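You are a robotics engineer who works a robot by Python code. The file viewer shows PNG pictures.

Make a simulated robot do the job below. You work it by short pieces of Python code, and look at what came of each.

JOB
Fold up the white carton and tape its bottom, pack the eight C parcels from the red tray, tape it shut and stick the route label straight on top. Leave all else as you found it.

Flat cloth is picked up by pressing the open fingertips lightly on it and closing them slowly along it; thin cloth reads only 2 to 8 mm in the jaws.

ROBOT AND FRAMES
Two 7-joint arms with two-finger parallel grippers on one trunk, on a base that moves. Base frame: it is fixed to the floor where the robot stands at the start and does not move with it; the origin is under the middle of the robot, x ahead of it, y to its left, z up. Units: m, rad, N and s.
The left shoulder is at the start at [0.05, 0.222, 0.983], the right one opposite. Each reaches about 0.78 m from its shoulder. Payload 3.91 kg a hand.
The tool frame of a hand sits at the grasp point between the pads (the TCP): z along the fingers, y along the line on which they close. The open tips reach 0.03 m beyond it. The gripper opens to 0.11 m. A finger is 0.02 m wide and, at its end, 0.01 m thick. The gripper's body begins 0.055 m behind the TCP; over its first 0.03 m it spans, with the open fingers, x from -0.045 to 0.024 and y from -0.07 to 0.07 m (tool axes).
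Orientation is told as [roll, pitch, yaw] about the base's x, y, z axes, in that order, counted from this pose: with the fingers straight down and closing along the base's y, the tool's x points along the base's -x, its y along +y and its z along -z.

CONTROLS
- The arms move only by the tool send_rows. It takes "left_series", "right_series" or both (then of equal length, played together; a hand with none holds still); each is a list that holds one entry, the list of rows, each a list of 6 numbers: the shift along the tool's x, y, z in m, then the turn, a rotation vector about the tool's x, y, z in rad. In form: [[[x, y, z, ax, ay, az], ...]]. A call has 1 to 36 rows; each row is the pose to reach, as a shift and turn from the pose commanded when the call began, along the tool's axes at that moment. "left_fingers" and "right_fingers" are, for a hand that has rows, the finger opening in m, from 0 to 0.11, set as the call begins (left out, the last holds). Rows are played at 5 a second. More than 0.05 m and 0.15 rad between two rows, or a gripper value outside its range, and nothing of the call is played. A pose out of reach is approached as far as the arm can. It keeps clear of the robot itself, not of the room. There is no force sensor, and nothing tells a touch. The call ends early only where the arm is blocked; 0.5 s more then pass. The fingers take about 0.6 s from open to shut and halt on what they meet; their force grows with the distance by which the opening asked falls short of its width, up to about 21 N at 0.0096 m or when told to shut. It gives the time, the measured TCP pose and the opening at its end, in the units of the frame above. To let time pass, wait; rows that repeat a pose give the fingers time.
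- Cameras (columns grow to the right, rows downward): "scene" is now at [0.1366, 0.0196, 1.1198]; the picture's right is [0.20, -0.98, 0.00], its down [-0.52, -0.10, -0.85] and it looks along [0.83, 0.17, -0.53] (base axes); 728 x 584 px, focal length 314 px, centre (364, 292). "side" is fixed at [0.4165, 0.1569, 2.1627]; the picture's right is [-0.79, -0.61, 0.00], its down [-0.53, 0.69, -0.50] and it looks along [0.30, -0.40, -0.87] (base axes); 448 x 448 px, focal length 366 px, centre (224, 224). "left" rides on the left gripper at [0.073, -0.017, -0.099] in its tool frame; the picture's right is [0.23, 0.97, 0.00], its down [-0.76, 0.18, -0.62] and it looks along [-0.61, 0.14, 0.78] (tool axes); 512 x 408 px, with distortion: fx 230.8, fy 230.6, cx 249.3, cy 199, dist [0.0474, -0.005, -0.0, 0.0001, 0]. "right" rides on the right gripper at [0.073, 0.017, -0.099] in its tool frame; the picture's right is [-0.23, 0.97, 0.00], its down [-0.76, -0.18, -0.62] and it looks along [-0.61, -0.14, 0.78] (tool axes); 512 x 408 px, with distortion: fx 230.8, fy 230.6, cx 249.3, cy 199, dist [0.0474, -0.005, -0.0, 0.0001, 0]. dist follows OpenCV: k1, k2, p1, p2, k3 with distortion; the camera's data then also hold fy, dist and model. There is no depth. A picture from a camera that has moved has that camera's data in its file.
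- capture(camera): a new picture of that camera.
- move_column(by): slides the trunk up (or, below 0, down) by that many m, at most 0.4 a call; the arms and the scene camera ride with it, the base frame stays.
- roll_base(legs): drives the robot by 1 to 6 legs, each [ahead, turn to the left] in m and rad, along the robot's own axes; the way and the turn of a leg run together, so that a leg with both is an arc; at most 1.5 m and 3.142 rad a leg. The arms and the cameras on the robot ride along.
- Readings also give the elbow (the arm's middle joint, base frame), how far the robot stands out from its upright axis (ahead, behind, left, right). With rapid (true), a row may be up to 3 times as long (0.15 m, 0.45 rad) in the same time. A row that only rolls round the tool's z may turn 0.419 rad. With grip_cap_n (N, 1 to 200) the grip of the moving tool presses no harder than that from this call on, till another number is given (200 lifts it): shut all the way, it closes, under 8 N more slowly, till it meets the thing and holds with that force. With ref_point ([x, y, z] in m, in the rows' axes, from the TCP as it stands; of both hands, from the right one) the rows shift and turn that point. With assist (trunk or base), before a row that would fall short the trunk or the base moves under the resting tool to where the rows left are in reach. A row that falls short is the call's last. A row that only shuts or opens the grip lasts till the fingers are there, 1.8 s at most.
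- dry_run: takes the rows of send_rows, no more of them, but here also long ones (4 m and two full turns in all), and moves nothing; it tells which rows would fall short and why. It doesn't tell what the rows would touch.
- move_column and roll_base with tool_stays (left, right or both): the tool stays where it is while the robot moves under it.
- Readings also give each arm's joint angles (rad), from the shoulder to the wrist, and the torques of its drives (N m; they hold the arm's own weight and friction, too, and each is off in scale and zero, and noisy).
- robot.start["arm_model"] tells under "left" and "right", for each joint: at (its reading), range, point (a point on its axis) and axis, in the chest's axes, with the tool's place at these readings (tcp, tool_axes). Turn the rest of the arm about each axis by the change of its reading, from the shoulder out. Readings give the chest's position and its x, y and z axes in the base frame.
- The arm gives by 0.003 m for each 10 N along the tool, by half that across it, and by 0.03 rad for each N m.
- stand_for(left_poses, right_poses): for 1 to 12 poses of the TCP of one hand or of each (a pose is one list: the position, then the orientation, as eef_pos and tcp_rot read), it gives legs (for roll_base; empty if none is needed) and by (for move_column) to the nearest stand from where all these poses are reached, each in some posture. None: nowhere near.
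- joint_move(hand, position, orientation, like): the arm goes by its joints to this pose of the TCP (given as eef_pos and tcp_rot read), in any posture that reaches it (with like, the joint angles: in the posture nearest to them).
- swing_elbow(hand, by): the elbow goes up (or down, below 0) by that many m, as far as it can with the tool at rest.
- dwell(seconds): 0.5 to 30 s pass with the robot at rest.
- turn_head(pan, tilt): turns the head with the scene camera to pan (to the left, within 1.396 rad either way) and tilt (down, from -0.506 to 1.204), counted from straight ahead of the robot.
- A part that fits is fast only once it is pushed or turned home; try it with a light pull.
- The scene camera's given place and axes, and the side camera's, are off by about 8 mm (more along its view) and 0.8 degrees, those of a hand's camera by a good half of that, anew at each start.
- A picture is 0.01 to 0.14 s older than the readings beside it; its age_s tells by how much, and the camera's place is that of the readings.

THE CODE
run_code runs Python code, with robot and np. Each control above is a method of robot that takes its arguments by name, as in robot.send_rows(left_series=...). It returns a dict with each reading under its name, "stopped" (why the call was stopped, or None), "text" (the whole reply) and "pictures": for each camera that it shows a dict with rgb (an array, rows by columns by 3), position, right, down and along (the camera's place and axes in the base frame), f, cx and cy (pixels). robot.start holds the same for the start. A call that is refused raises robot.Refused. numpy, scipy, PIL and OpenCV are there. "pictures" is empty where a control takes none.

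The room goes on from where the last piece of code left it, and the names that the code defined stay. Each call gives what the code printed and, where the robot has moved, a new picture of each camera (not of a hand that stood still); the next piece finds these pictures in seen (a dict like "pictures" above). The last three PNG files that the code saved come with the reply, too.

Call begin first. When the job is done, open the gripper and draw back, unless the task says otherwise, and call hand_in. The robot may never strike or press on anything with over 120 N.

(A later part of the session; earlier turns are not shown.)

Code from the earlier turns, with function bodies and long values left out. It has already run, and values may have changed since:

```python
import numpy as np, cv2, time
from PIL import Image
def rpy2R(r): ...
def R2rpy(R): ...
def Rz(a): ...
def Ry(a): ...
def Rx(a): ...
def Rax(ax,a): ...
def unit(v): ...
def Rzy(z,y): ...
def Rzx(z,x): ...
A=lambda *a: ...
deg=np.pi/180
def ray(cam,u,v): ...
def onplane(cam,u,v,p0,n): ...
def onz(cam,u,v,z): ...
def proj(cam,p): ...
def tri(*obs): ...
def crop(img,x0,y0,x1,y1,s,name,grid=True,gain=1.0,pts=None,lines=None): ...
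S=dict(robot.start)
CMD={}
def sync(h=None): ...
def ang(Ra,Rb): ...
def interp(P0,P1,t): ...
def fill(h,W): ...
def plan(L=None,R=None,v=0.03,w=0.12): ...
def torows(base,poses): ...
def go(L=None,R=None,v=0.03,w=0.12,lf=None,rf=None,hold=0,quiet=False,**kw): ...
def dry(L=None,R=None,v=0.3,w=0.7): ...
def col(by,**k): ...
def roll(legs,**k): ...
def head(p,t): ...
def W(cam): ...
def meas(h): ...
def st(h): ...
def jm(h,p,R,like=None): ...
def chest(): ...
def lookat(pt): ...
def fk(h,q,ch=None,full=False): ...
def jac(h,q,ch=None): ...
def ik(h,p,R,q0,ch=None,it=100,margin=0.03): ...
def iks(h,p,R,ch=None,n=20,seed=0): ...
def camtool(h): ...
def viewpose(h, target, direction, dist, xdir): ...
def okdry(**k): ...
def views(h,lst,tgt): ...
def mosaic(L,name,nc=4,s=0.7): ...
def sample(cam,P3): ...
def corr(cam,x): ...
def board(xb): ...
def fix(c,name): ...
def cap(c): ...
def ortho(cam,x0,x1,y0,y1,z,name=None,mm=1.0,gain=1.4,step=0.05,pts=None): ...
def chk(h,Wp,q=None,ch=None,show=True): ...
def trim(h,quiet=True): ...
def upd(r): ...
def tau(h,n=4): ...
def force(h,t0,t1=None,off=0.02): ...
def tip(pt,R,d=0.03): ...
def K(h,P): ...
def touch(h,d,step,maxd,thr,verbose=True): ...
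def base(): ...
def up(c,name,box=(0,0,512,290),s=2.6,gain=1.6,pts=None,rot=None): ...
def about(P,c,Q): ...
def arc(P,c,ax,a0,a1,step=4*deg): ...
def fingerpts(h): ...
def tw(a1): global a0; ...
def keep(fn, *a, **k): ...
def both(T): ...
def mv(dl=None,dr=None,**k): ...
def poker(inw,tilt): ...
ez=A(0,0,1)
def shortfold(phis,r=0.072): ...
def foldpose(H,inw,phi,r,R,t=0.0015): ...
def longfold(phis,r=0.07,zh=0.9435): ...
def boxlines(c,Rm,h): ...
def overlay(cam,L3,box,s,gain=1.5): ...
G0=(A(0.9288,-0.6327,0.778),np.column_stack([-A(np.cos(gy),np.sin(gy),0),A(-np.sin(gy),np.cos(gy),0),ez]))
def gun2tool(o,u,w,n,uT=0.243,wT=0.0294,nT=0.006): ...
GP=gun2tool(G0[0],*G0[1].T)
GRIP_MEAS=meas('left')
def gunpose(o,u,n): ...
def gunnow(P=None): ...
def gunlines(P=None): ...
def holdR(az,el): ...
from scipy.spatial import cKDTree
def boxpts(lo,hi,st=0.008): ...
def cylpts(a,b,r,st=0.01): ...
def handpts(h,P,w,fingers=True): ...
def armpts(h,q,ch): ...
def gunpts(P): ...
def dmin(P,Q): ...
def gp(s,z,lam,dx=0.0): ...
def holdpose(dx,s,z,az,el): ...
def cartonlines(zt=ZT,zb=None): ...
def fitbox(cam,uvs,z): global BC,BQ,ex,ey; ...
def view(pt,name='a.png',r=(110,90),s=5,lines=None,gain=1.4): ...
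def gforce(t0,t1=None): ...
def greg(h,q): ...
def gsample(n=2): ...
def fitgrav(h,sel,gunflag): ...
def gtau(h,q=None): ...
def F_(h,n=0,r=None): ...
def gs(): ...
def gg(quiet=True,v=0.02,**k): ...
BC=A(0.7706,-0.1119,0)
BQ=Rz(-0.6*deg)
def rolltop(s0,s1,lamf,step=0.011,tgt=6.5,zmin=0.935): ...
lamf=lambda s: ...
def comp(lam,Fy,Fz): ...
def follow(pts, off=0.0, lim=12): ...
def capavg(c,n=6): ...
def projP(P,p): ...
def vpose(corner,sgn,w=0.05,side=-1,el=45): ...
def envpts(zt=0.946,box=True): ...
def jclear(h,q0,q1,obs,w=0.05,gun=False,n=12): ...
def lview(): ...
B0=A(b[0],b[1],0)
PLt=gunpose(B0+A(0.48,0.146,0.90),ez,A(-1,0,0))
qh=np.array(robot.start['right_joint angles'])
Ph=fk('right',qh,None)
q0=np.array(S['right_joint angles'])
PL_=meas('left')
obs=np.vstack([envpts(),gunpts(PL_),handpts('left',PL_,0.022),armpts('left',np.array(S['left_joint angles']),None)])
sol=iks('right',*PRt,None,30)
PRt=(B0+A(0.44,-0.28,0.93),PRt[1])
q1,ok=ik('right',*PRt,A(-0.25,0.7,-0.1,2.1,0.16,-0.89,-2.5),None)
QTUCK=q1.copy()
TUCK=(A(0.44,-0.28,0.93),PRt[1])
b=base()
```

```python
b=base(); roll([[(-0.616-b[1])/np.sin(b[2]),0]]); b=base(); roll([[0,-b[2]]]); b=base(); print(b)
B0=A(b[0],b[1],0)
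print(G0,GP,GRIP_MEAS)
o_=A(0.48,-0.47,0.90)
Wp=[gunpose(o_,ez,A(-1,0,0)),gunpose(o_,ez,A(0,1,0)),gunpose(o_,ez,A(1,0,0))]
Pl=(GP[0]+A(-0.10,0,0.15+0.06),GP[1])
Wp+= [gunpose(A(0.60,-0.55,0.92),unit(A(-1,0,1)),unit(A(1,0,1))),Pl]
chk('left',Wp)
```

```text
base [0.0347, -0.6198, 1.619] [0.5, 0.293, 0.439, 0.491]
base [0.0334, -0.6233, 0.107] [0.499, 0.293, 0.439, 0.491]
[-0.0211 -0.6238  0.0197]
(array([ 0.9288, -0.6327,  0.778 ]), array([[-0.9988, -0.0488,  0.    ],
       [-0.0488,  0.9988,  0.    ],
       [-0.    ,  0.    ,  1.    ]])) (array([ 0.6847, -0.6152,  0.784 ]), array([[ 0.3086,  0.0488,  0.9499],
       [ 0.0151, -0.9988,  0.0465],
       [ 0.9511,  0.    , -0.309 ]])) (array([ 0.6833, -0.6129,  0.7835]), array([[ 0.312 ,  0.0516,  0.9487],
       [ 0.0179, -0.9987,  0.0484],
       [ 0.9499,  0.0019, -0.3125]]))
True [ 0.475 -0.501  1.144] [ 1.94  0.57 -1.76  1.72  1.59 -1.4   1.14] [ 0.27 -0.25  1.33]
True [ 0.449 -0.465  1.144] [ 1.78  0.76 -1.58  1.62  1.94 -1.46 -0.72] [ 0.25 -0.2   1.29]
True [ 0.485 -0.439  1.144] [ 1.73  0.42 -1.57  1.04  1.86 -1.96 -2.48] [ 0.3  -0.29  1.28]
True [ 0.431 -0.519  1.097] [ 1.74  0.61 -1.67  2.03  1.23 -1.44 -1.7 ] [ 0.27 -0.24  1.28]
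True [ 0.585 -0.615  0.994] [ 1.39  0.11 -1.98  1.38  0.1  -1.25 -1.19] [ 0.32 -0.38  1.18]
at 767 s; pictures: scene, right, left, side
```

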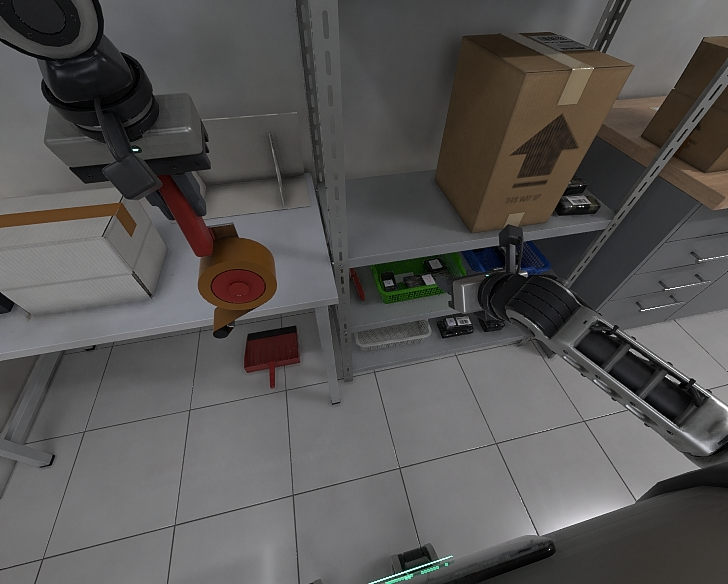

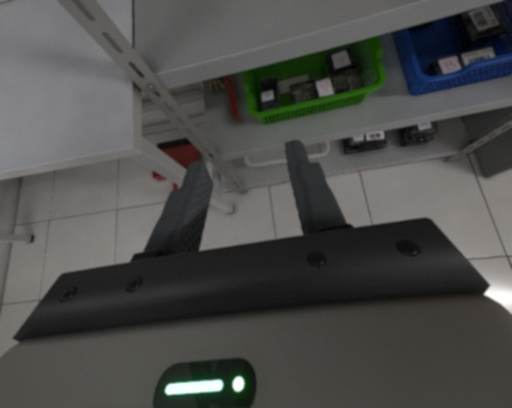

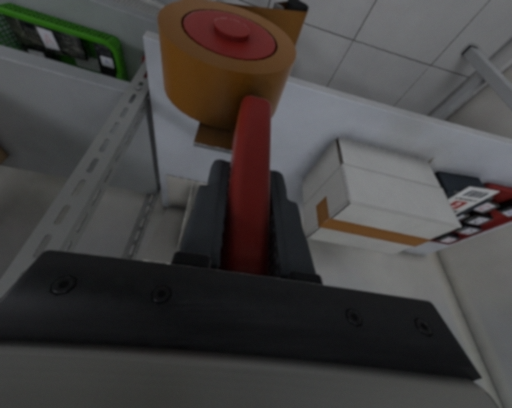

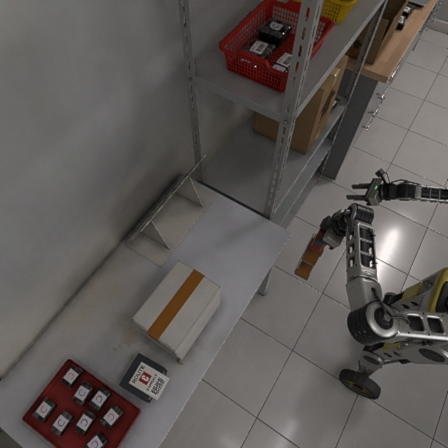

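```python
o_=A(0.46,-0.47,0.90)
Pl=(GRIP_MEAS[0]+A(-0.118-0.004,0.003,0.15+0.06),GRIP_MEAS[1])
Wp=[gunpose(o_,ez,A(-1,0,0)),gunpose(o_,ez,A(0,1,0)),gunpose(o_,ez,A(1,0,0)),gunpose(A(0.58,-0.54,0.92),unit(A(-1,0,1)),unit(A(1,0,1))),Pl]
for P in Wp:
    if not okdry(L=P): break
    go(L=P,v=0.03,w=0.1,quiet=True)
else:
    b=base(); roll([[0.097-b[0],-b[2]]]); print(base()); col(-0.15)
print(st('left'),gunnow())
lookat(A(0.8,-0.6,0.80))
sc,im=view(gunnow()[0]+A(-0.12,0.04,0),'a.png',r=(80,70),s=7,lines=gunlines(),gain=1.5)
```

```text
base [0.1496, -0.6108, 0.082] [0.616, 0.293, 0.309, 0.49]
[ 0.0958 -0.6215 -0.0053]
chest [0.1503, -0.611, 1.0932] [-0.335, 0.148]
L p=[ 0.6797 -0.6183  0.8425] z=[ 0.95  0.03 -0.31] y=[ 0.03 -1.    0.  ] w=0.0218 err=[0. 0. 0.] 0.000 q=[ 1.44  0.13 -2.06  1.48  0.12 -1.31 -1.11] el=[ 0.44 -0.38  1.05] (array([ 0.9248, -0.6423,  0.8367]), array([-0.9996, -0.0277,  0.001 ]), array([-0.0277,  0.9996,  0.0009]), array([ 0.001 , -0.0009,  1.    ]))
at 785 s; pictures: scene, right, left, side, a.png
```

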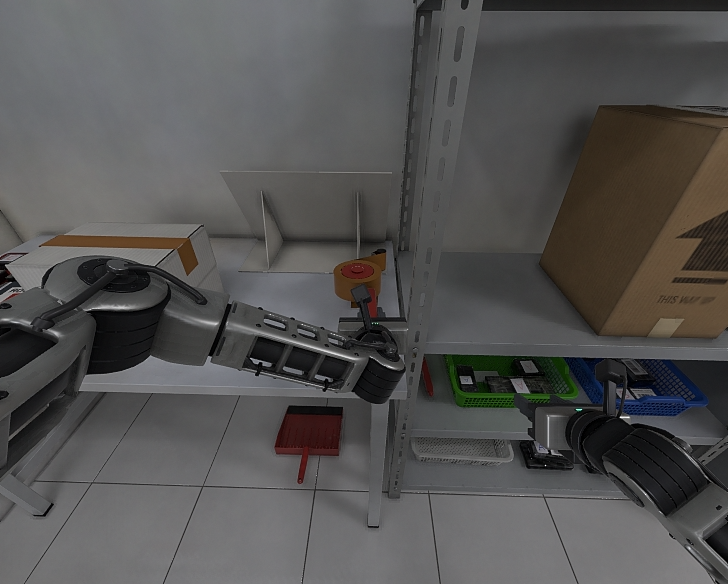

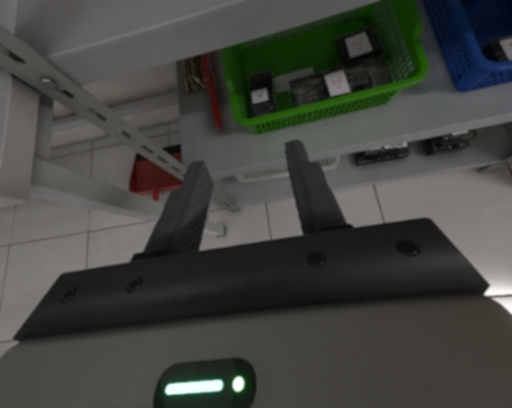

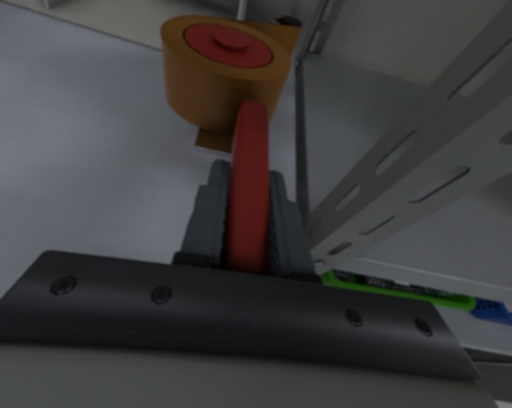

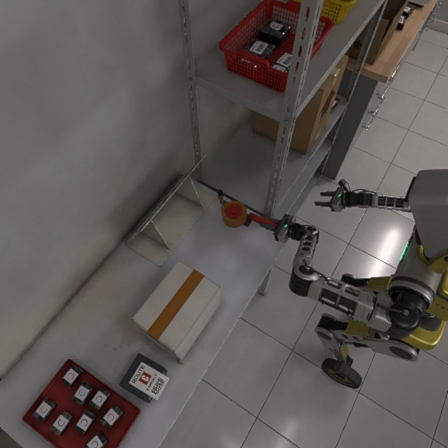

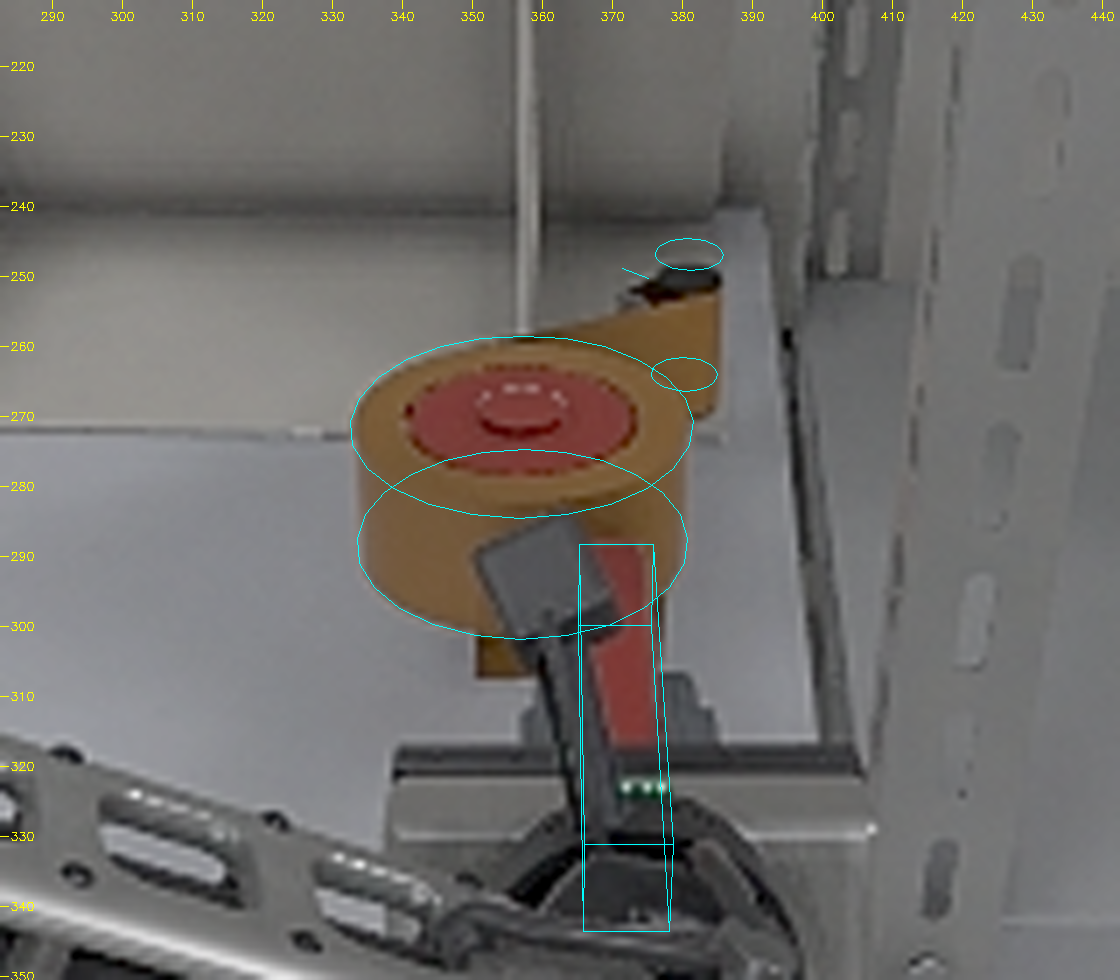

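```python
pG=GRIP_MEAS[0]+A(-0.003,0.0,0)
go(L=(pG+ez*0.025,GRIP_MEAS[1]),v=0.015,quiet=True); print(F_('left',2))
for dz in (0.018,0.012,0.008,0.005,0.003,0.0015,0.0):
    go(L=(pG+ez*dz,GRIP_MEAS[1]),v=0.01,quiet=True); F=F_('left',2,r=A(0.03,0.0,0.11)); print(dz,meas('left')[0],F)
    if F[2]<-6: break
l=cap('left'); up(l,'a.png',box=(130,0,380,200),s=4,gain=1.8)
```

```text
[-0.   0.   0.1]
0.018 [ 0.68   -0.6135  0.8004] [-0.1 -0.  -1. ]
0.012 [ 0.6808 -0.6129  0.7957] [-0.4 -0.1 -4.7]
0.008 [ 0.6798 -0.6136  0.7909] [-0.4 -0.7 -6.8]
at 792 s; pictures: scene, left, side, a.png
```

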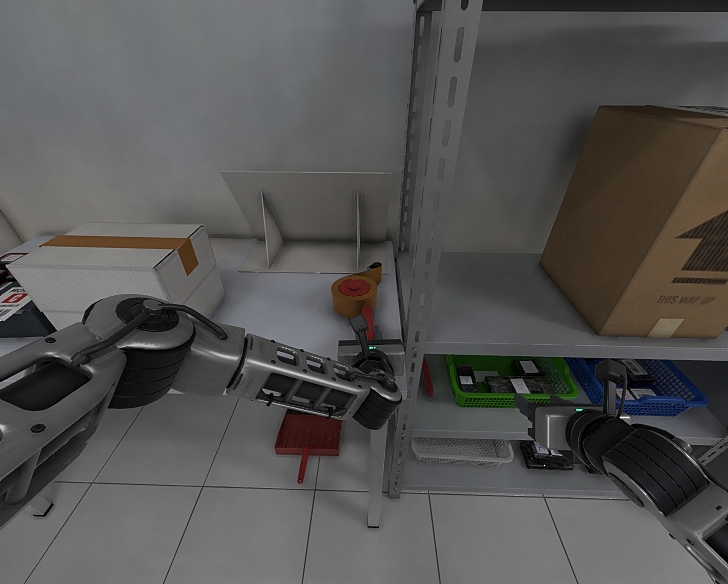

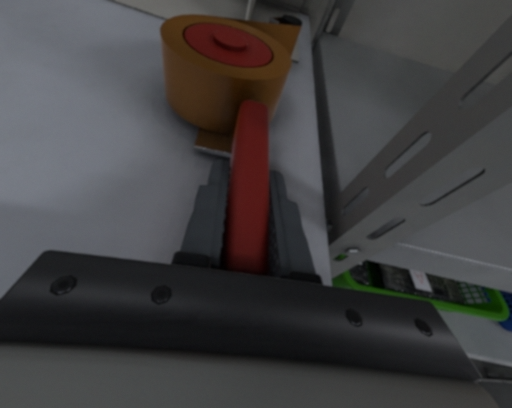

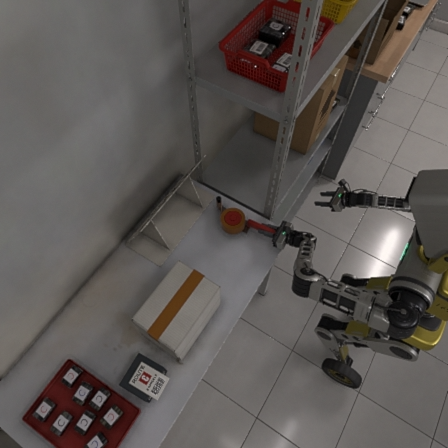

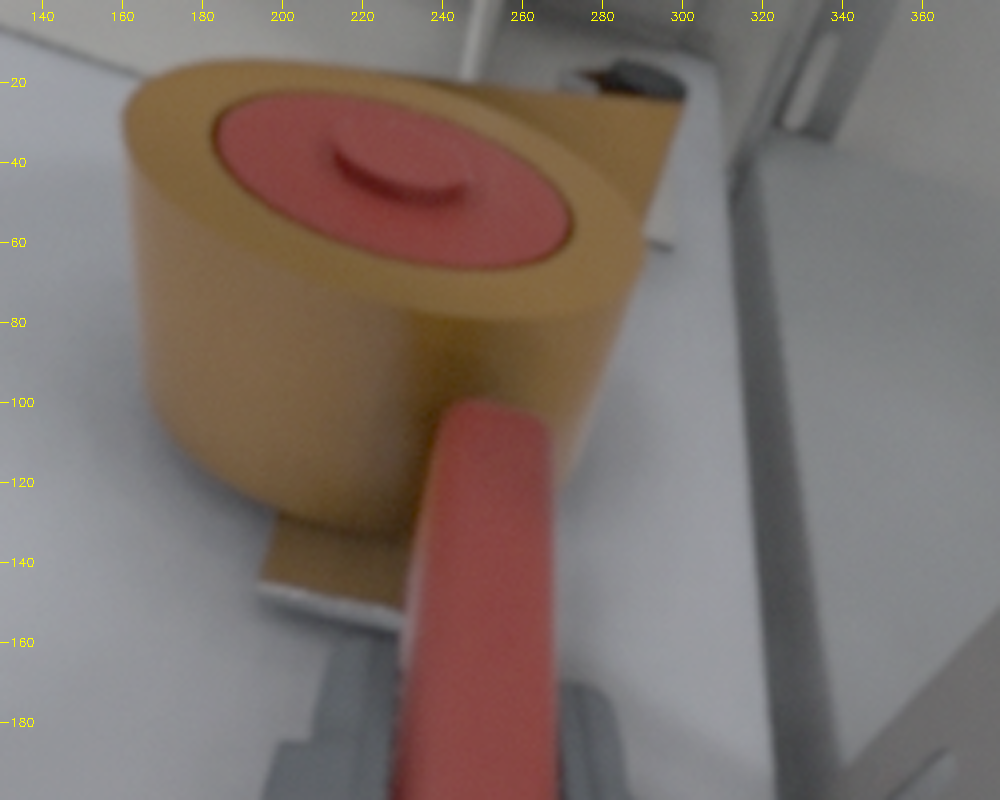

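```python
for dz in (0.005,0.003,0.001):
    go(L=(pG+ez*dz,GRIP_MEAS[1]),v=0.01,quiet=True); F=F_('left',2,r=A(0.03,0.0,0.11)); print(dz,meas('left')[0],F)
    if F[2]<-12: break
go(L=CMD['left'],lf=0.028,hold=3,quiet=True); go(L=CMD['left'],lf=0.05,hold=3,quiet=True); GUNHELD=False
print(st('left'),F_('left',2))
go(L=(CMD['left'][0]-CMD['left'][1][:,2]*0.11,None),v=0.02)
sc,im=view(G0[0]+A(-0.12,0.04,0),'a.png',r=(70,60),s=8,lines=gunlines(GRIP_MEAS),gain=1.5)
LPRE=cap('left'); Image.fromarray(overlay(LPRE,gunlines(GRIP_MEAS),(100,0,400,260),3.5,gain=1.6)).save('b.png')
```

```text
0.005 [ 0.6796 -0.612   0.7891] [-1.1 -0.2 -6.6]
0.003 [ 0.6782 -0.6141  0.7873] [ 1.1 -0.3 -6.9]
0.001 [ 0.6778 -0.614   0.7854] [ 1.3 -0.4 -7. ]
L p=[ 0.6774 -0.6154  0.7837] z=[ 0.95  0.05 -0.31] y=[ 0.05 -1.    0.  ] w=0.0498 err=[-2.8 -2.5 -0.8] 0.003 q=[ 1.3   0.08 -2.1   1.32  0.03 -1.27 -1.03] el=[ 0.43 -0.39  1.01] [-0.4 -0.   0.3]
L p=[ 0.5732 -0.6186  0.818 ] z=[ 0.95  0.04 -0.31] y=[ 0.05 -1.    0.  ] w=0.0498 err=[-2.7 -0.4 -0.9] 0.005 q=[ 1.35  0.13 -2.1   1.79  0.04 -1.67 -1.02] el=[ 0.43 -0.38  1.02]
at 802 s; pictures: scene, left, side, a.png, b.png
```

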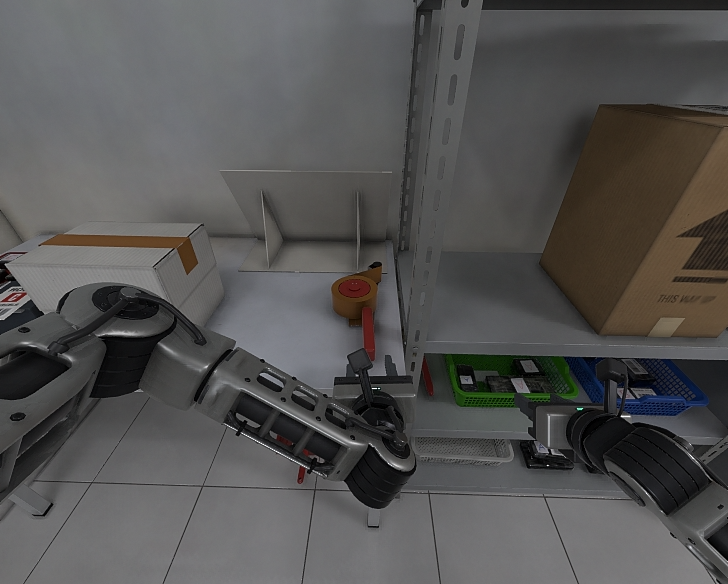

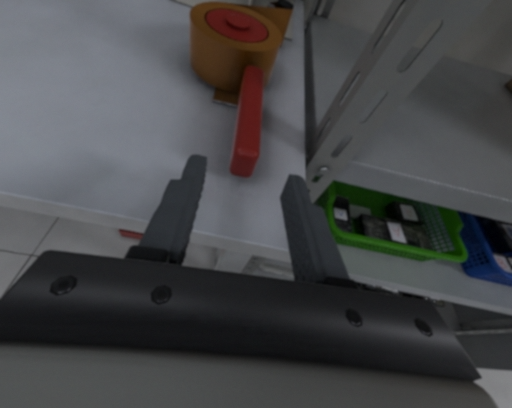

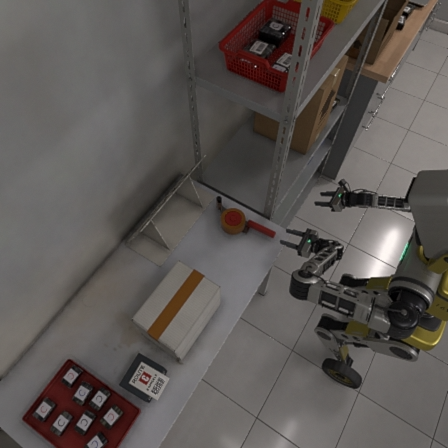

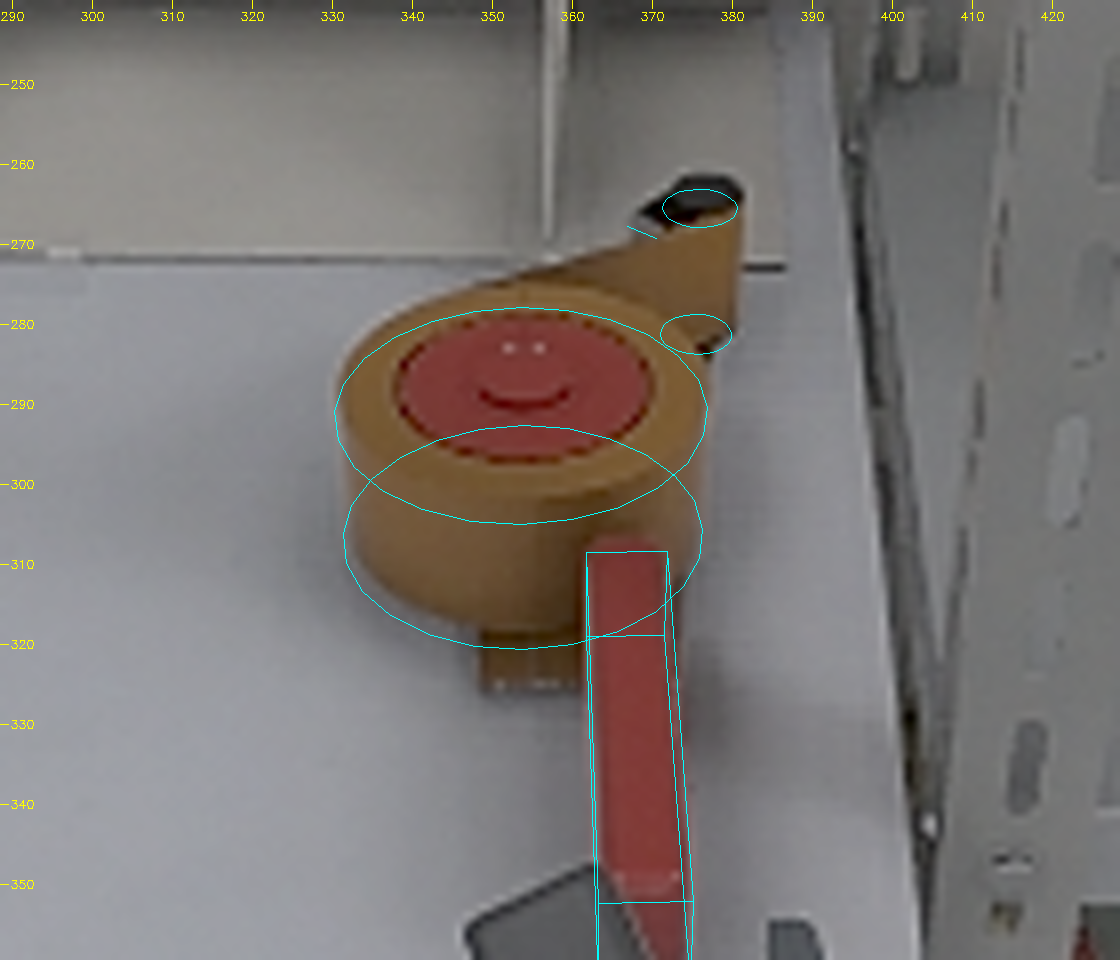

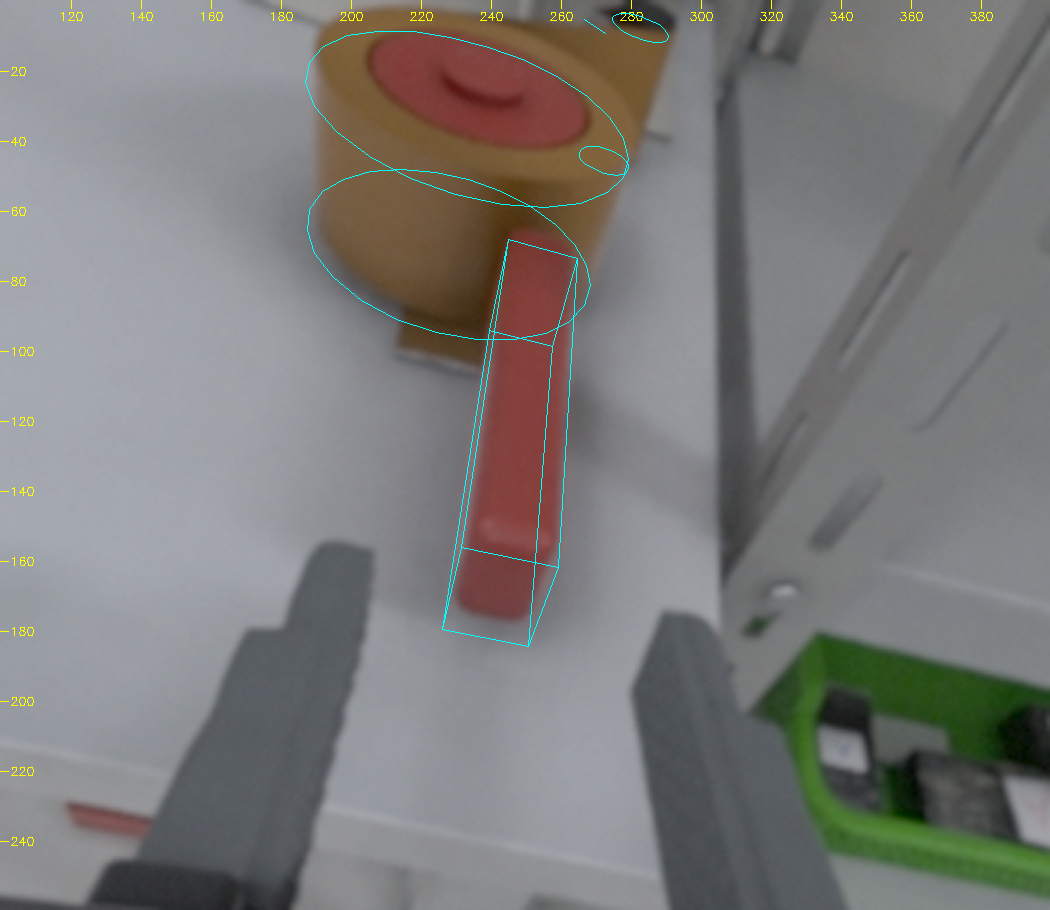

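```python
GP2=(GRIP_MEAS[0]+A(0.003,-0.002,0.0005),GRIP_MEAS[1])
ch0=chest(); print(ch0,base())
def chfor(bx,by,z,yaw=0): return (A(bx+0.001,by+0.001,z),Rz(yaw))
def squeezeP(c,th,beta,side,gap=0.0,Q=np.eye(3)):
    # side +1: left wall (left hand), -1: right wall
    d=A(np.sin(th*deg),0,-np.cos(th*deg)); yv=A(0,side,0)
    z=-yv*np.cos(beta*deg)+d*np.sin(beta*deg); x=-d*np.cos(beta*deg)-yv*np.sin(beta*deg)
    R=Q@Rzx(z,x); pt=c+Q@(yv*(0.1325+gap))
    return (pt-R[:,2]*0.03-R[:,0]*0.01,R)
ENV=cKDTree(np.vstack([envpts(box=False),boxpts(A(0.70,0.23,0.751),A(1.04,0.46,0.795),0.015),gunpts(GRIP_MEAS)]))
def seqtest(seq,ch,beta,verbose=False):
    out={}
    for h,side in (('left',1),('right',-1)):
        best=None
        for q in iks(h,*squeezeP(seq[0][0],seq[0][1],beta,side),ch,12):
            good=True; dm=9; qs=[]
            for c,th in seq:
                P=squeezeP(c,th,beta,side); q,ok=ik(h,*P,q,ch); good&=ok
                if not good: break
                qs.append(q); dm=min(dm,ENV.query(np.vstack([handpts(h,P,0.05),armpts(h,q,ch)]))[0].min())
            if good:
                tr=np.abs(np.diff(qs,axis=0)).max()
                if best is None or (dm-tr*0.02)>best[0]: best=(dm-tr*0.02,round(dm,3),round(tr,2),qs[0].round(2),qs[-1].round(2))
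        out[h]=best
    return out
def mkseq(t0,t1,y0=-0.119,y1=-0.19,y2=-0.17):
    s=[(A(0.77,y0,0.895),t0),(A(0.77,y0,0.95),t0)]+[(A(0.77,y0+(y1-y0)*a,0.95),t0-90*a) for a in (0.25,0.5,0.75,1)]+[(A(0.77,y1,0.845),t0-90)]
    s+=[(A(0.77,y1,0.845),t0-90+(t1-t0+90)*a) for a in (0.25,0.5,0.75,1)]+[(A(0.77,y1,0.88),t1)]+[(A(0.77,y1+(y2-y1)*a,0.88),t1-90*a) for a in (0.25,0.5,0.75,1)]+[(A(0.77,y2,0.802),t1-90)]
    return s
import time; t_=time.time()
for bx,cz in ((0.30,1.10),(0.35,1.10),(0.35,1.20)):
    for t0,t1,beta in ((60,60,38),):
        print(bx,cz,t0,t1,beta,seqtest(mkseq(t0,t1),chfor(bx,-0.16,cz),beta),time.time()-t_)
```

```text
(array([ 0.0948, -0.6211,  1.0924]), array([[ 1.    ,  0.0027,  0.0001],
       [-0.0027,  1.    , -0.    ],
       [-0.0001,  0.    ,  1.    ]])) [ 0.1003 -0.6203 -0.0063]
0.3 1.1 60 60 38 {'left': (np.float64(-0.006190846165730089), np.float64(0.003), np.float64(0.44), array([ 0.09,  0.74, -0.06,  1.94, -1.5 ,  0.91, -1.99]), array([ 0.81,  0.53, -0.73,  1.07, -1.3 ,  1.65, -1.01])), 'right': (np.float64(0.012215661347283906), np.float64(0.021), np.float64(0.45), array([ 0.2 , -0.18,  0.3 ,  2.03, -2.2 ,  1.6 , -2.11]), array([ 0.75,  0.49, -0.53,  1.05, -1.44,  1.78, -1.03]))} 7.86538028717041
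0.35 1.1 60 60 38 {'left': (np.float64(-0.006558569248202313), np.float64(0.003), np.float64(0.45), array([-0.14,  0.81,  0.06,  2.12, -1.47,  0.84, -1.98]), array([ 0.67,  0.68, -0.73,  1.37, -1.24,  1.56, -0.91])), 'right': (np.float64(0.011480078151877444), np.float64(0.021), np.float64(0.49), array([ 0.01,  0.69, -0.2 ,  2.21, -1.85,  0.79, -1.69]), array([ 0.62,  0.67, -0.61,  1.35, -1.29,  1.64, -0.94]))} 15.074704647064209
0.35 1.2 60 60 38 {'left': (np.float64(-0.008213070681734278), np.float64(0.003), np.float64(0.54), array([ 0.19, -0.33,  0.8 ,  1.89,  0.93, -1.89,  0.53]), array([ 0.48,  0.33, -0.28,  1.06,  1.39, -1.77,  1.96])), 'right': (np.float64(0.010731975131513456), np.float64(0.021), np.float64(0.53), array([-0.03, -0.34,  0.44,  1.97,  0.95, -1.58,  0.65]), array([ 0.5 ,  0.41, -0.36,  1.03,  1.49, -1.75,  1.93]))} 22.534127473831177
at 802 s; pictures: none, as the robot has not moved
```

```python
for t0,t1,beta,y1,y2 in ((60,60,38,-0.19,-0.17),(50,55,38,-0.22,-0.20),(45,60,40,-0.23,-0.21),(50,60,40,-0.24,-0.21)):
    seq=mkseq(t0,t1,y1=y1,y2=y2); print(t0,t1,beta,y1,y2)
    for h,side in (('left',1),('right',-1)):
        print('  ',[round(float(ENV.query(handpts(h,squeezeP(c,th,beta,side),0.05))[0].min()),3) for c,th in seq])
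```

```text
60 60 38 -0.19 -0.17
   [0.017, 0.072, 0.098, 0.118, 0.125, 0.114, 0.019, 0.025, 0.023, 0.011, 0.003, 0.013, 0.037, 0.052, 0.055, 0.045, 0.003]
   [0.096, 0.151, 0.155, 0.134, 0.115, 0.085, 0.063, 0.074, 0.07, 0.06, 0.047, 0.082, 0.095, 0.105, 0.109, 0.074, 0.021]
50 55 38 -0.22 -0.2
   [0.028, 0.083, 0.107, 0.126, 0.123, 0.114, 0.03, 0.041, 0.044, 0.034, 0.013, 0.031, 0.058, 0.065, 0.061, 0.051, 0.004]
   [0.107, 0.161, 0.145, 0.128, 0.099, 0.068, 0.053, 0.069, 0.074, 0.062, 0.052, 0.086, 0.093, 0.105, 0.105, 0.063, 0.02]
45 60 40 -0.23 -0.21
   [0.036, 0.091, 0.111, 0.131, 0.126, 0.117, 0.036, 0.05, 0.054, 0.041, 0.025, 0.034, 0.061, 0.072, 0.071, 0.061, 0.002]
   [0.109, 0.16, 0.141, 0.125, 0.091, 0.053, 0.043, 0.069, 0.075, 0.062, 0.048, 0.083, 0.085, 0.097, 0.11, 0.073, 0.021]
50 60 40 -0.24 -0.21
   [0.03, 0.085, 0.109, 0.129, 0.129, 0.128, 0.045, 0.057, 0.059, 0.046, 0.03, 0.042, 0.066, 0.075, 0.073, 0.061, 0.002]
   [0.108, 0.161, 0.146, 0.128, 0.098, 0.066, 0.051, 0.069, 0.073, 0.061, 0.048, 0.074, 0.078, 0.092, 0.11, 0.073, 0.021]
at 802 s; pictures: none, as the robot has not moved
```

```python
col(0.07); b=base(); roll([[-b[0],0]]); b=base(); B0=A(b[0],b[1],0); Rb=Rz(b[2])
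def tuckpose(h):
    b=base(); Rb=Rz(b[2]); s_=1 if h=='left' else -1
    return (A(b[0],b[1],0)+Rb@A(0.44,0.28*s_,0)+ez*(chest()[0][2]-0.307),Rb@TUCK[1])
PT=tuckpose('left'); PT=(PT[0]+ez*0.05,PT[1]); q0=np.array(S['left_joint angles']); q1,ok=ik('left',*PT,QTUCK,None)
print(ok,q0.round(2),q1.round(2),jclear('left',q0,q1,envpts()),st('right'))
```

```text
chest [0.1496, -0.6101, 1.1611] [-0.405, 0.078]
base [0.0508, -0.6205, 0.083] [0.51, 0.293, 0.305, 0.491]
True [ 1.35  0.13 -2.1   1.79  0.05 -1.66 -1.02] [-0.09  0.73 -0.15  2.27  0.24 -1.12 -2.53] [0.145, 0.15, 0.157, 0.16, 0.16, 0.156, 0.152, 0.148, 0.148, 0.153, 0.163, 0.181] R p=[ 0.4391 -0.9003  0.8502] z=[ 0.8   0.01 -0.6 ] y=[ 0. -1. -0.] w=0.0501 err=[0. 0. 0.] 0.000 q=[-0.13  0.74 -0.25  2.14  0.14 -0.94 -2.46] el=[ 0.04 -1.04  0.94]
at 805 s; pictures: scene, right, left, side
```

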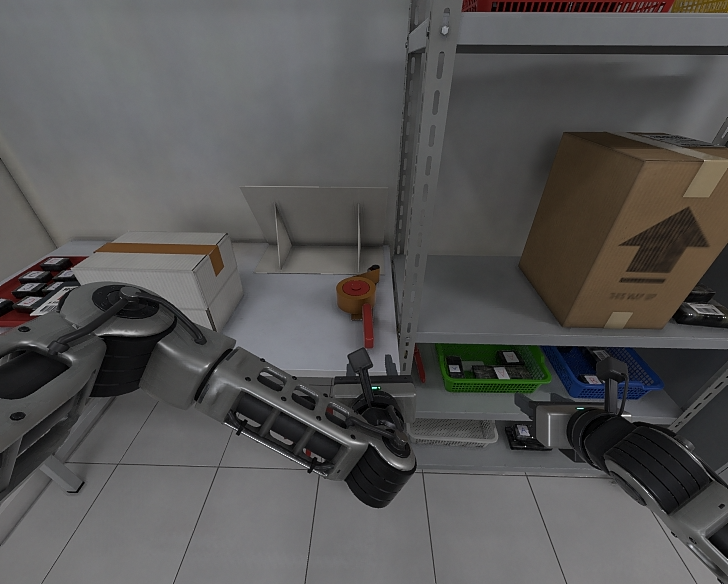

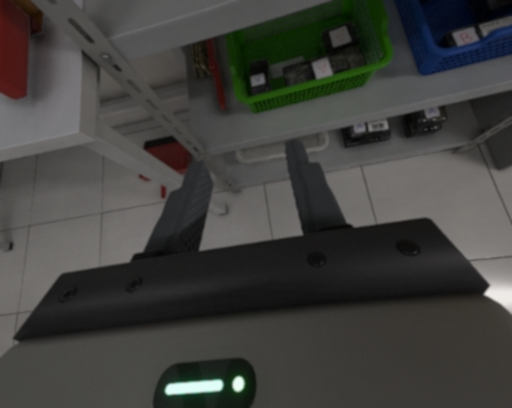

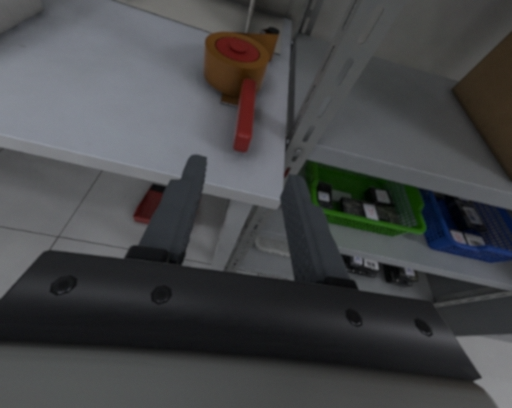

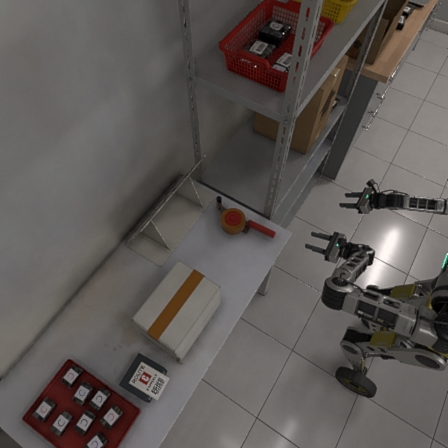

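```python
PT=tuckpose('left'); q1,ok=ik('left',*PT,QTUCK,None); jm('left',*PT,like=q1)
def goto_y(y):
    b=base(); roll([[0,np.pi/2-b[2]]]); b=base(); roll([[(y-b[1])/np.sin(b[2]),0]]); b=base(); roll([[0,-b[2]]]); return base()
print(goto_y(-0.17))
lookat(A(0.77,-0.15,0.88))
```

```text
L p=[ 0.4385 -0.3446  0.8548] z=[ 0.8  -0.01 -0.6 ] y=[-0.01 -1.    0.  ] w=0.0498 err=[ 0.8 -0.2  0.9] 0.003 q=[-0.14  0.74 -0.24  2.16  0.14 -0.96 -2.46] el=[ 0.04 -0.2   0.94]
base [0.048, -0.6187, 1.636] [0.474, 0.293, 0.493, 0.492]
base [0.0187, -0.1574, 1.631] [0.474, 0.293, 0.493, 0.492]
base [0.0191, -0.1612, 0.103] [0.474, 0.293, 0.493, 0.492]
[ 0.005  -0.1623  0.0157]
at 822 s; pictures: scene, right, left, side
```

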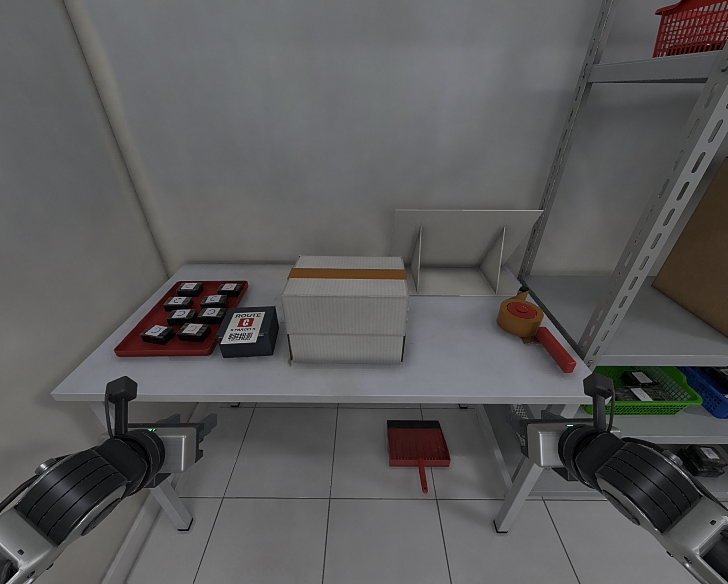

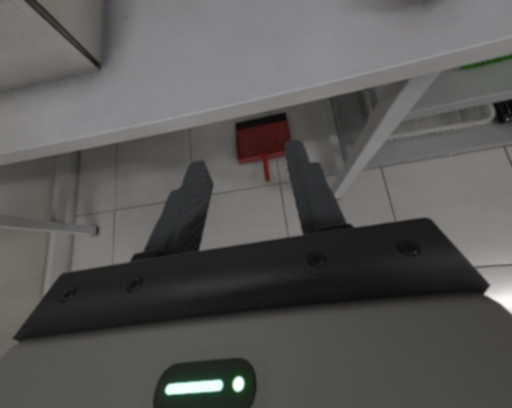

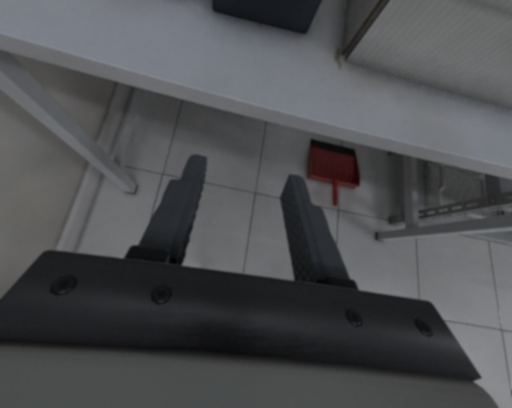

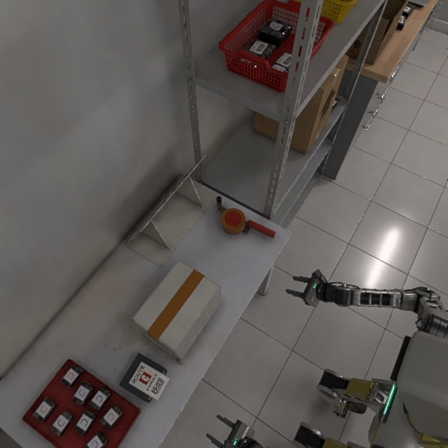

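```python
def flipseq(c0,Q0,th0,beta,off,zl,c1,Q1,gap,n=6):
    # returns lists of (left,right) poses; box turns +90 deg about its y
    out=[]
    def at(c,Q,a):
        Qa=Q@Ry(a*deg); return tuple(squeezeP(c+Qa@off,th0,beta,s_,gap,Qa) for s_ in (1,-1))
    out.append(at(c0,Q0,0)); out.append(at(A(c0[0],c0[1],zl),Q0,0))
    y0=np.arctan2(Q0[1,0],Q0[0,0]); y1=np.arctan2(Q1[1,0],Q1[0,0])
    for a in np.linspace(0,1,n+1)[1:]:
        c=c0+(c1-c0)*a; out.append(at(A(c[0],c[1],zl),Rz(y0+(y1-y0)*a),90*a))
    out.append(at(c1,Q1,90)); return out
I3=np.eye(3); beta=38
s1=flipseq(A(BC[0],BC[1],0.895),BQ,52,beta,A(0,0,0),0.95,A(0.78,-0.22,0.845),I3,0)
s2=flipseq(A(0.78,-0.22,0.845),I3,66,beta,A(-0.012,0,0.02),0.885,A(0.76,-0.21,0.802),I3,0)
print(s1[-1][0][1][:,2],s2[-1][0][1][:,2])
for k,h in enumerate(('left','right')):
    print([round(float(ENV.query(handpts(h,P[k],0.05))[0].min()),3) for P in s1+s2])
sh=A(-0.31,0,0)
for k,h in enumerate(('left','right')):
    W=[(P[k][0]+sh,P[k][1]) for P in s1[:-1]+[s1[-1],s1[4],s1[1]]]
    print(h,okdry(**K(h,W))); q=chk(h,[(P[k][0]+sh,P[k][1]) for P in s1+s2])
```

```text
[-0.379  -0.788  -0.4851] [-0.2504 -0.788  -0.5624]
[0.026, 0.081, 0.098, 0.113, 0.125, 0.125, 0.122, 0.118, 0.031, 0.013, 0.039, 0.061, 0.079, 0.087, 0.09, 0.085, 0.075, 0.007]
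[0.105, 0.16, 0.158, 0.141, 0.127, 0.11, 0.084, 0.064, 0.047, 0.061, 0.089, 0.088, 0.091, 0.097, 0.107, 0.101, 0.081, 0.035]
left True
True [0.456 0.043 0.902] [ 1.11  1.23 -1.66  1.83 -0.19  0.36 -2.86] [0.15 0.34 1.11]
True [0.456 0.043 0.957] [ 1.36  1.3  -1.79  1.93 -0.34  0.36 -2.6 ] [0.14 0.34 1.14]
True [0.459 0.026 0.958] [ 1.64  1.2  -2.02  1.9  -0.53  0.44 -2.12] [0.17 0.33 1.16]
True [0.462 0.009 0.96 ] [ 1.76  1.08 -2.12  1.82 -0.53  0.56 -1.82] [0.21 0.32 1.18]
True [ 0.466 -0.007  0.961] [ 1.8   0.94 -2.16  1.7  -0.45  0.72 -1.62] [0.24 0.29 1.19]
True [ 0.47  -0.024  0.96 ] [ 1.78  0.81 -2.17  1.55 -0.34  0.9  -1.47] [0.27 0.27 1.2 ]
True [ 0.473 -0.041  0.96 ] [ 1.74  0.68 -2.18  1.38 -0.22  1.09 -1.33] [0.29 0.24 1.19]
True [ 0.477 -0.058  0.958] [ 1.68  0.55 -2.18  1.19 -0.11  1.29 -1.18] [0.31 0.21 1.18]
True [ 0.477 -0.058  0.853] [ 1.42  0.43 -2.18  0.94 -0.11  1.3  -1.35] [0.32 0.18 1.11]
True [ 0.448 -0.058  0.869] [ 0.51  0.94 -1.11  1.88 -0.81  0.08 -2.7 ] [0.15 0.29 1.  ]
True [ 0.448 -0.058  0.909] [ 0.75  1.03 -1.32  1.98 -0.79 -0.01 -2.58] [0.17 0.31 1.04]
True [ 0.452 -0.056  0.914] [ 1.28  1.04 -1.83  1.98 -0.53 -0.01 -2.41] [0.21 0.31 1.11]
True [ 0.457 -0.054  0.917] [ 1.6   0.95 -2.13  1.93 -0.35  0.12 -2.22] [0.24 0.3  1.15]
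True [ 0.462 -0.053  0.918] [ 1.75  0.84 -2.28  1.82 -0.22  0.31 -2.04] [0.26 0.28 1.19]
True [ 0.467 -0.051  0.916] [ 1.81  0.74 -2.35  1.67 -0.12  0.54 -1.87] [0.28 0.25 1.2 ]
True [ 0.471 -0.049  0.912] [ 1.79  0.63 -2.4   1.49 -0.03  0.79 -1.71] [0.3  0.23 1.2 ]
True [ 0.474 -0.048  0.907] [ 1.73  0.53 -2.42  1.29  0.04  1.05 -1.56] [0.31 0.2  1.19]
True [ 0.474 -0.048  0.824] [ 1.5   0.45 -2.39  1.08  0.06  1.06 -1.68] [0.32 0.18 1.12]
right True
True [ 0.447 -0.281  0.902] [ 1.09  1.12 -1.68  2.01 -0.06 -0.01 -2.97] [ 0.19 -0.64  1.09]
True [ 0.447 -0.281  0.957] [ 1.47  1.16 -1.95  2.12  0.04 -0.04 -2.91] [ 0.2  -0.65  1.14]
True [ 0.451 -0.298  0.958] [ 1.96  1.04 -2.45  2.04  0.26  0.15 -2.74] [ 0.22 -0.63  1.21]
True [ 0.456 -0.315  0.96 ] [ 2.06  0.97 -2.53  1.91 -0.07  0.39 -2.15] [ 0.23 -0.62  1.23]
True [ 0.461 -0.332  0.961] [ 2.05  0.91 -2.53  1.75 -0.12  0.66 -1.88] [ 0.24 -0.61  1.23]
True [ 0.467 -0.349  0.96 ] [ 2.    0.84 -2.53  1.56 -0.07  0.94 -1.72] [ 0.26 -0.59  1.23]
True [ 0.472 -0.366  0.96 ] [ 1.92  0.75 -2.54  1.34 -0.01  1.23 -1.58] [ 0.28 -0.57  1.22]
True [ 0.477 -0.382  0.958] [ 1.8   0.66 -2.54  1.08  0.06  1.52 -1.44] [ 0.3  -0.55  1.2 ]
True [ 0.477 -0.382  0.853] [ 1.48  0.55 -2.5   0.81  0.1   1.53 -1.59] [ 0.32 -0.52  1.12]
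True [ 0.448 -0.382  0.869] [ 0.08  1.08 -0.56  1.77 -0.56  0.46 -2.97] [ 0.09 -0.64  1.01]
True [ 0.448 -0.382  0.909] [ 0.11  1.18 -0.56  1.88 -0.55  0.41 -2.88] [ 0.09 -0.65  1.04]
True [ 0.452 -0.381  0.914] [ 0.47  1.28 -0.89  1.88 -0.72  0.44 -2.4 ] [ 0.12 -0.66  1.08]
True [ 0.457 -0.379  0.917] [ 0.72  1.26 -1.06  1.83 -0.9   0.61 -1.96] [ 0.14 -0.66  1.09]
True [ 0.462 -0.377  0.918] [ 0.86  1.19 -1.13  1.73 -0.96  0.83 -1.67] [ 0.17 -0.65  1.08]
True [ 0.467 -0.376  0.916] [ 0.96  1.09 -1.17  1.59 -0.95  1.05 -1.46] [ 0.19 -0.64  1.08]
True [ 0.471 -0.374  0.912] [ 1.04  0.99 -1.22  1.41 -0.91  1.26 -1.31] [ 0.22 -0.62  1.07]
True [ 0.474 -0.372  0.907] [ 1.08  0.87 -1.26  1.21 -0.85  1.45 -1.19] [ 0.25 -0.6   1.07]
True [ 0.474 -0.372  0.824] [ 0.97  0.75 -1.29  0.99 -0.87  1.43 -1.38] [ 0.26 -0.57  1.03]
at 822 s; pictures: scene, side
```

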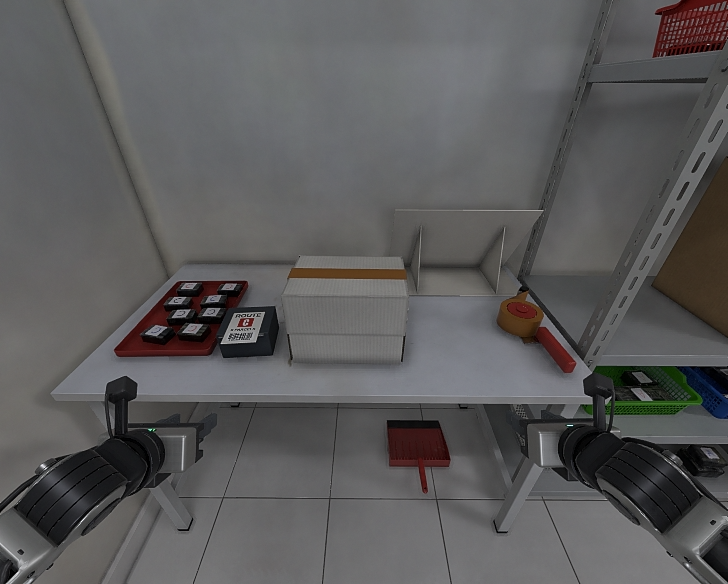

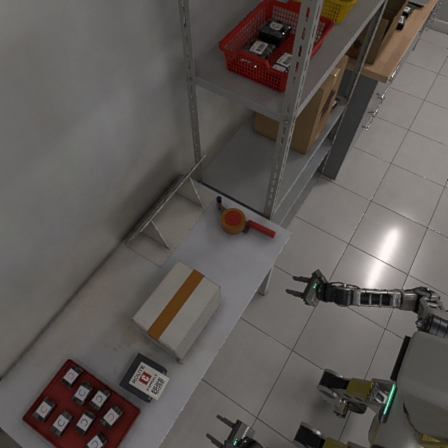

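```python
sh=A(-0.31,0,0)
pre1=flipseq(A(BC[0],BC[1],0.925),BQ,52,beta,A(0,0,0),0.95,A(0.78,-0.22,0.845),I3,0.05)[0]
for k,h in enumerate(('left','right')):
    P=(pre1[k][0]+sh,pre1[k][1]); q1,ok=ik(h,*P,A(0.1,0.74,-0.06,1.94,-1.5,0.91,-1.99),None); q0=np.array(S[h+'_joint angles'])
    cl=jclear(h,q0,q1,envpts()); print(h,ok,q1.round(2),fk(h,q1,None,True)[2][3].round(2),min(cl))
    if ok and min(cl)>0.04: jm(h,*P,like=q1)
# clearance while driving
for h in ('left','right'):
    pts=np.vstack([handpts(h,meas(h),0.05),armpts(h,np.array(S[h+'_joint angles']),None)]); t=cKDTree(envpts())
    print([round(float(t.query(pts+A(a,0,0))[0].min()),3) for a in np.linspace(0,0.31,8)])
```

```text
left True [ 0.08  0.81 -0.02  1.79 -1.34  1.06 -2.07] [0.09 0.28 0.96] 0.144
L p=[0.4573 0.0933 0.9311] z=[ 0.46 -0.8  -0.38] y=[-0.62  0.02 -0.79] w=0.0498 err=[-0.1  0.2 -0.4] 0.004 q=[ 0.08  0.82 -0.04  1.78 -1.33  1.04 -2.08] el=[0.09 0.28 0.96]
right True [ 0.03  0.75 -0.14  2.03 -1.65  0.85 -1.76] [ 0.09 -0.58  0.94] 0.133
R p=[ 0.4452 -0.3322  0.9308] z=[ 0.51  0.77 -0.38] y=[ 0.62 -0.02  0.79] w=0.0501 err=[-0.1 -0.8 -0.7] 0.001 q=[ 0.03  0.77 -0.15  2.03 -1.64  0.83 -1.76] el=[ 0.09 -0.59  0.94]
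[0.188, 0.148, 0.109, 0.075, 0.049, 0.047, 0.049, 0.05]
[0.195, 0.155, 0.116, 0.083, 0.057, 0.053, 0.052, 0.05]
at 828 s; pictures: scene, right, left, side
```

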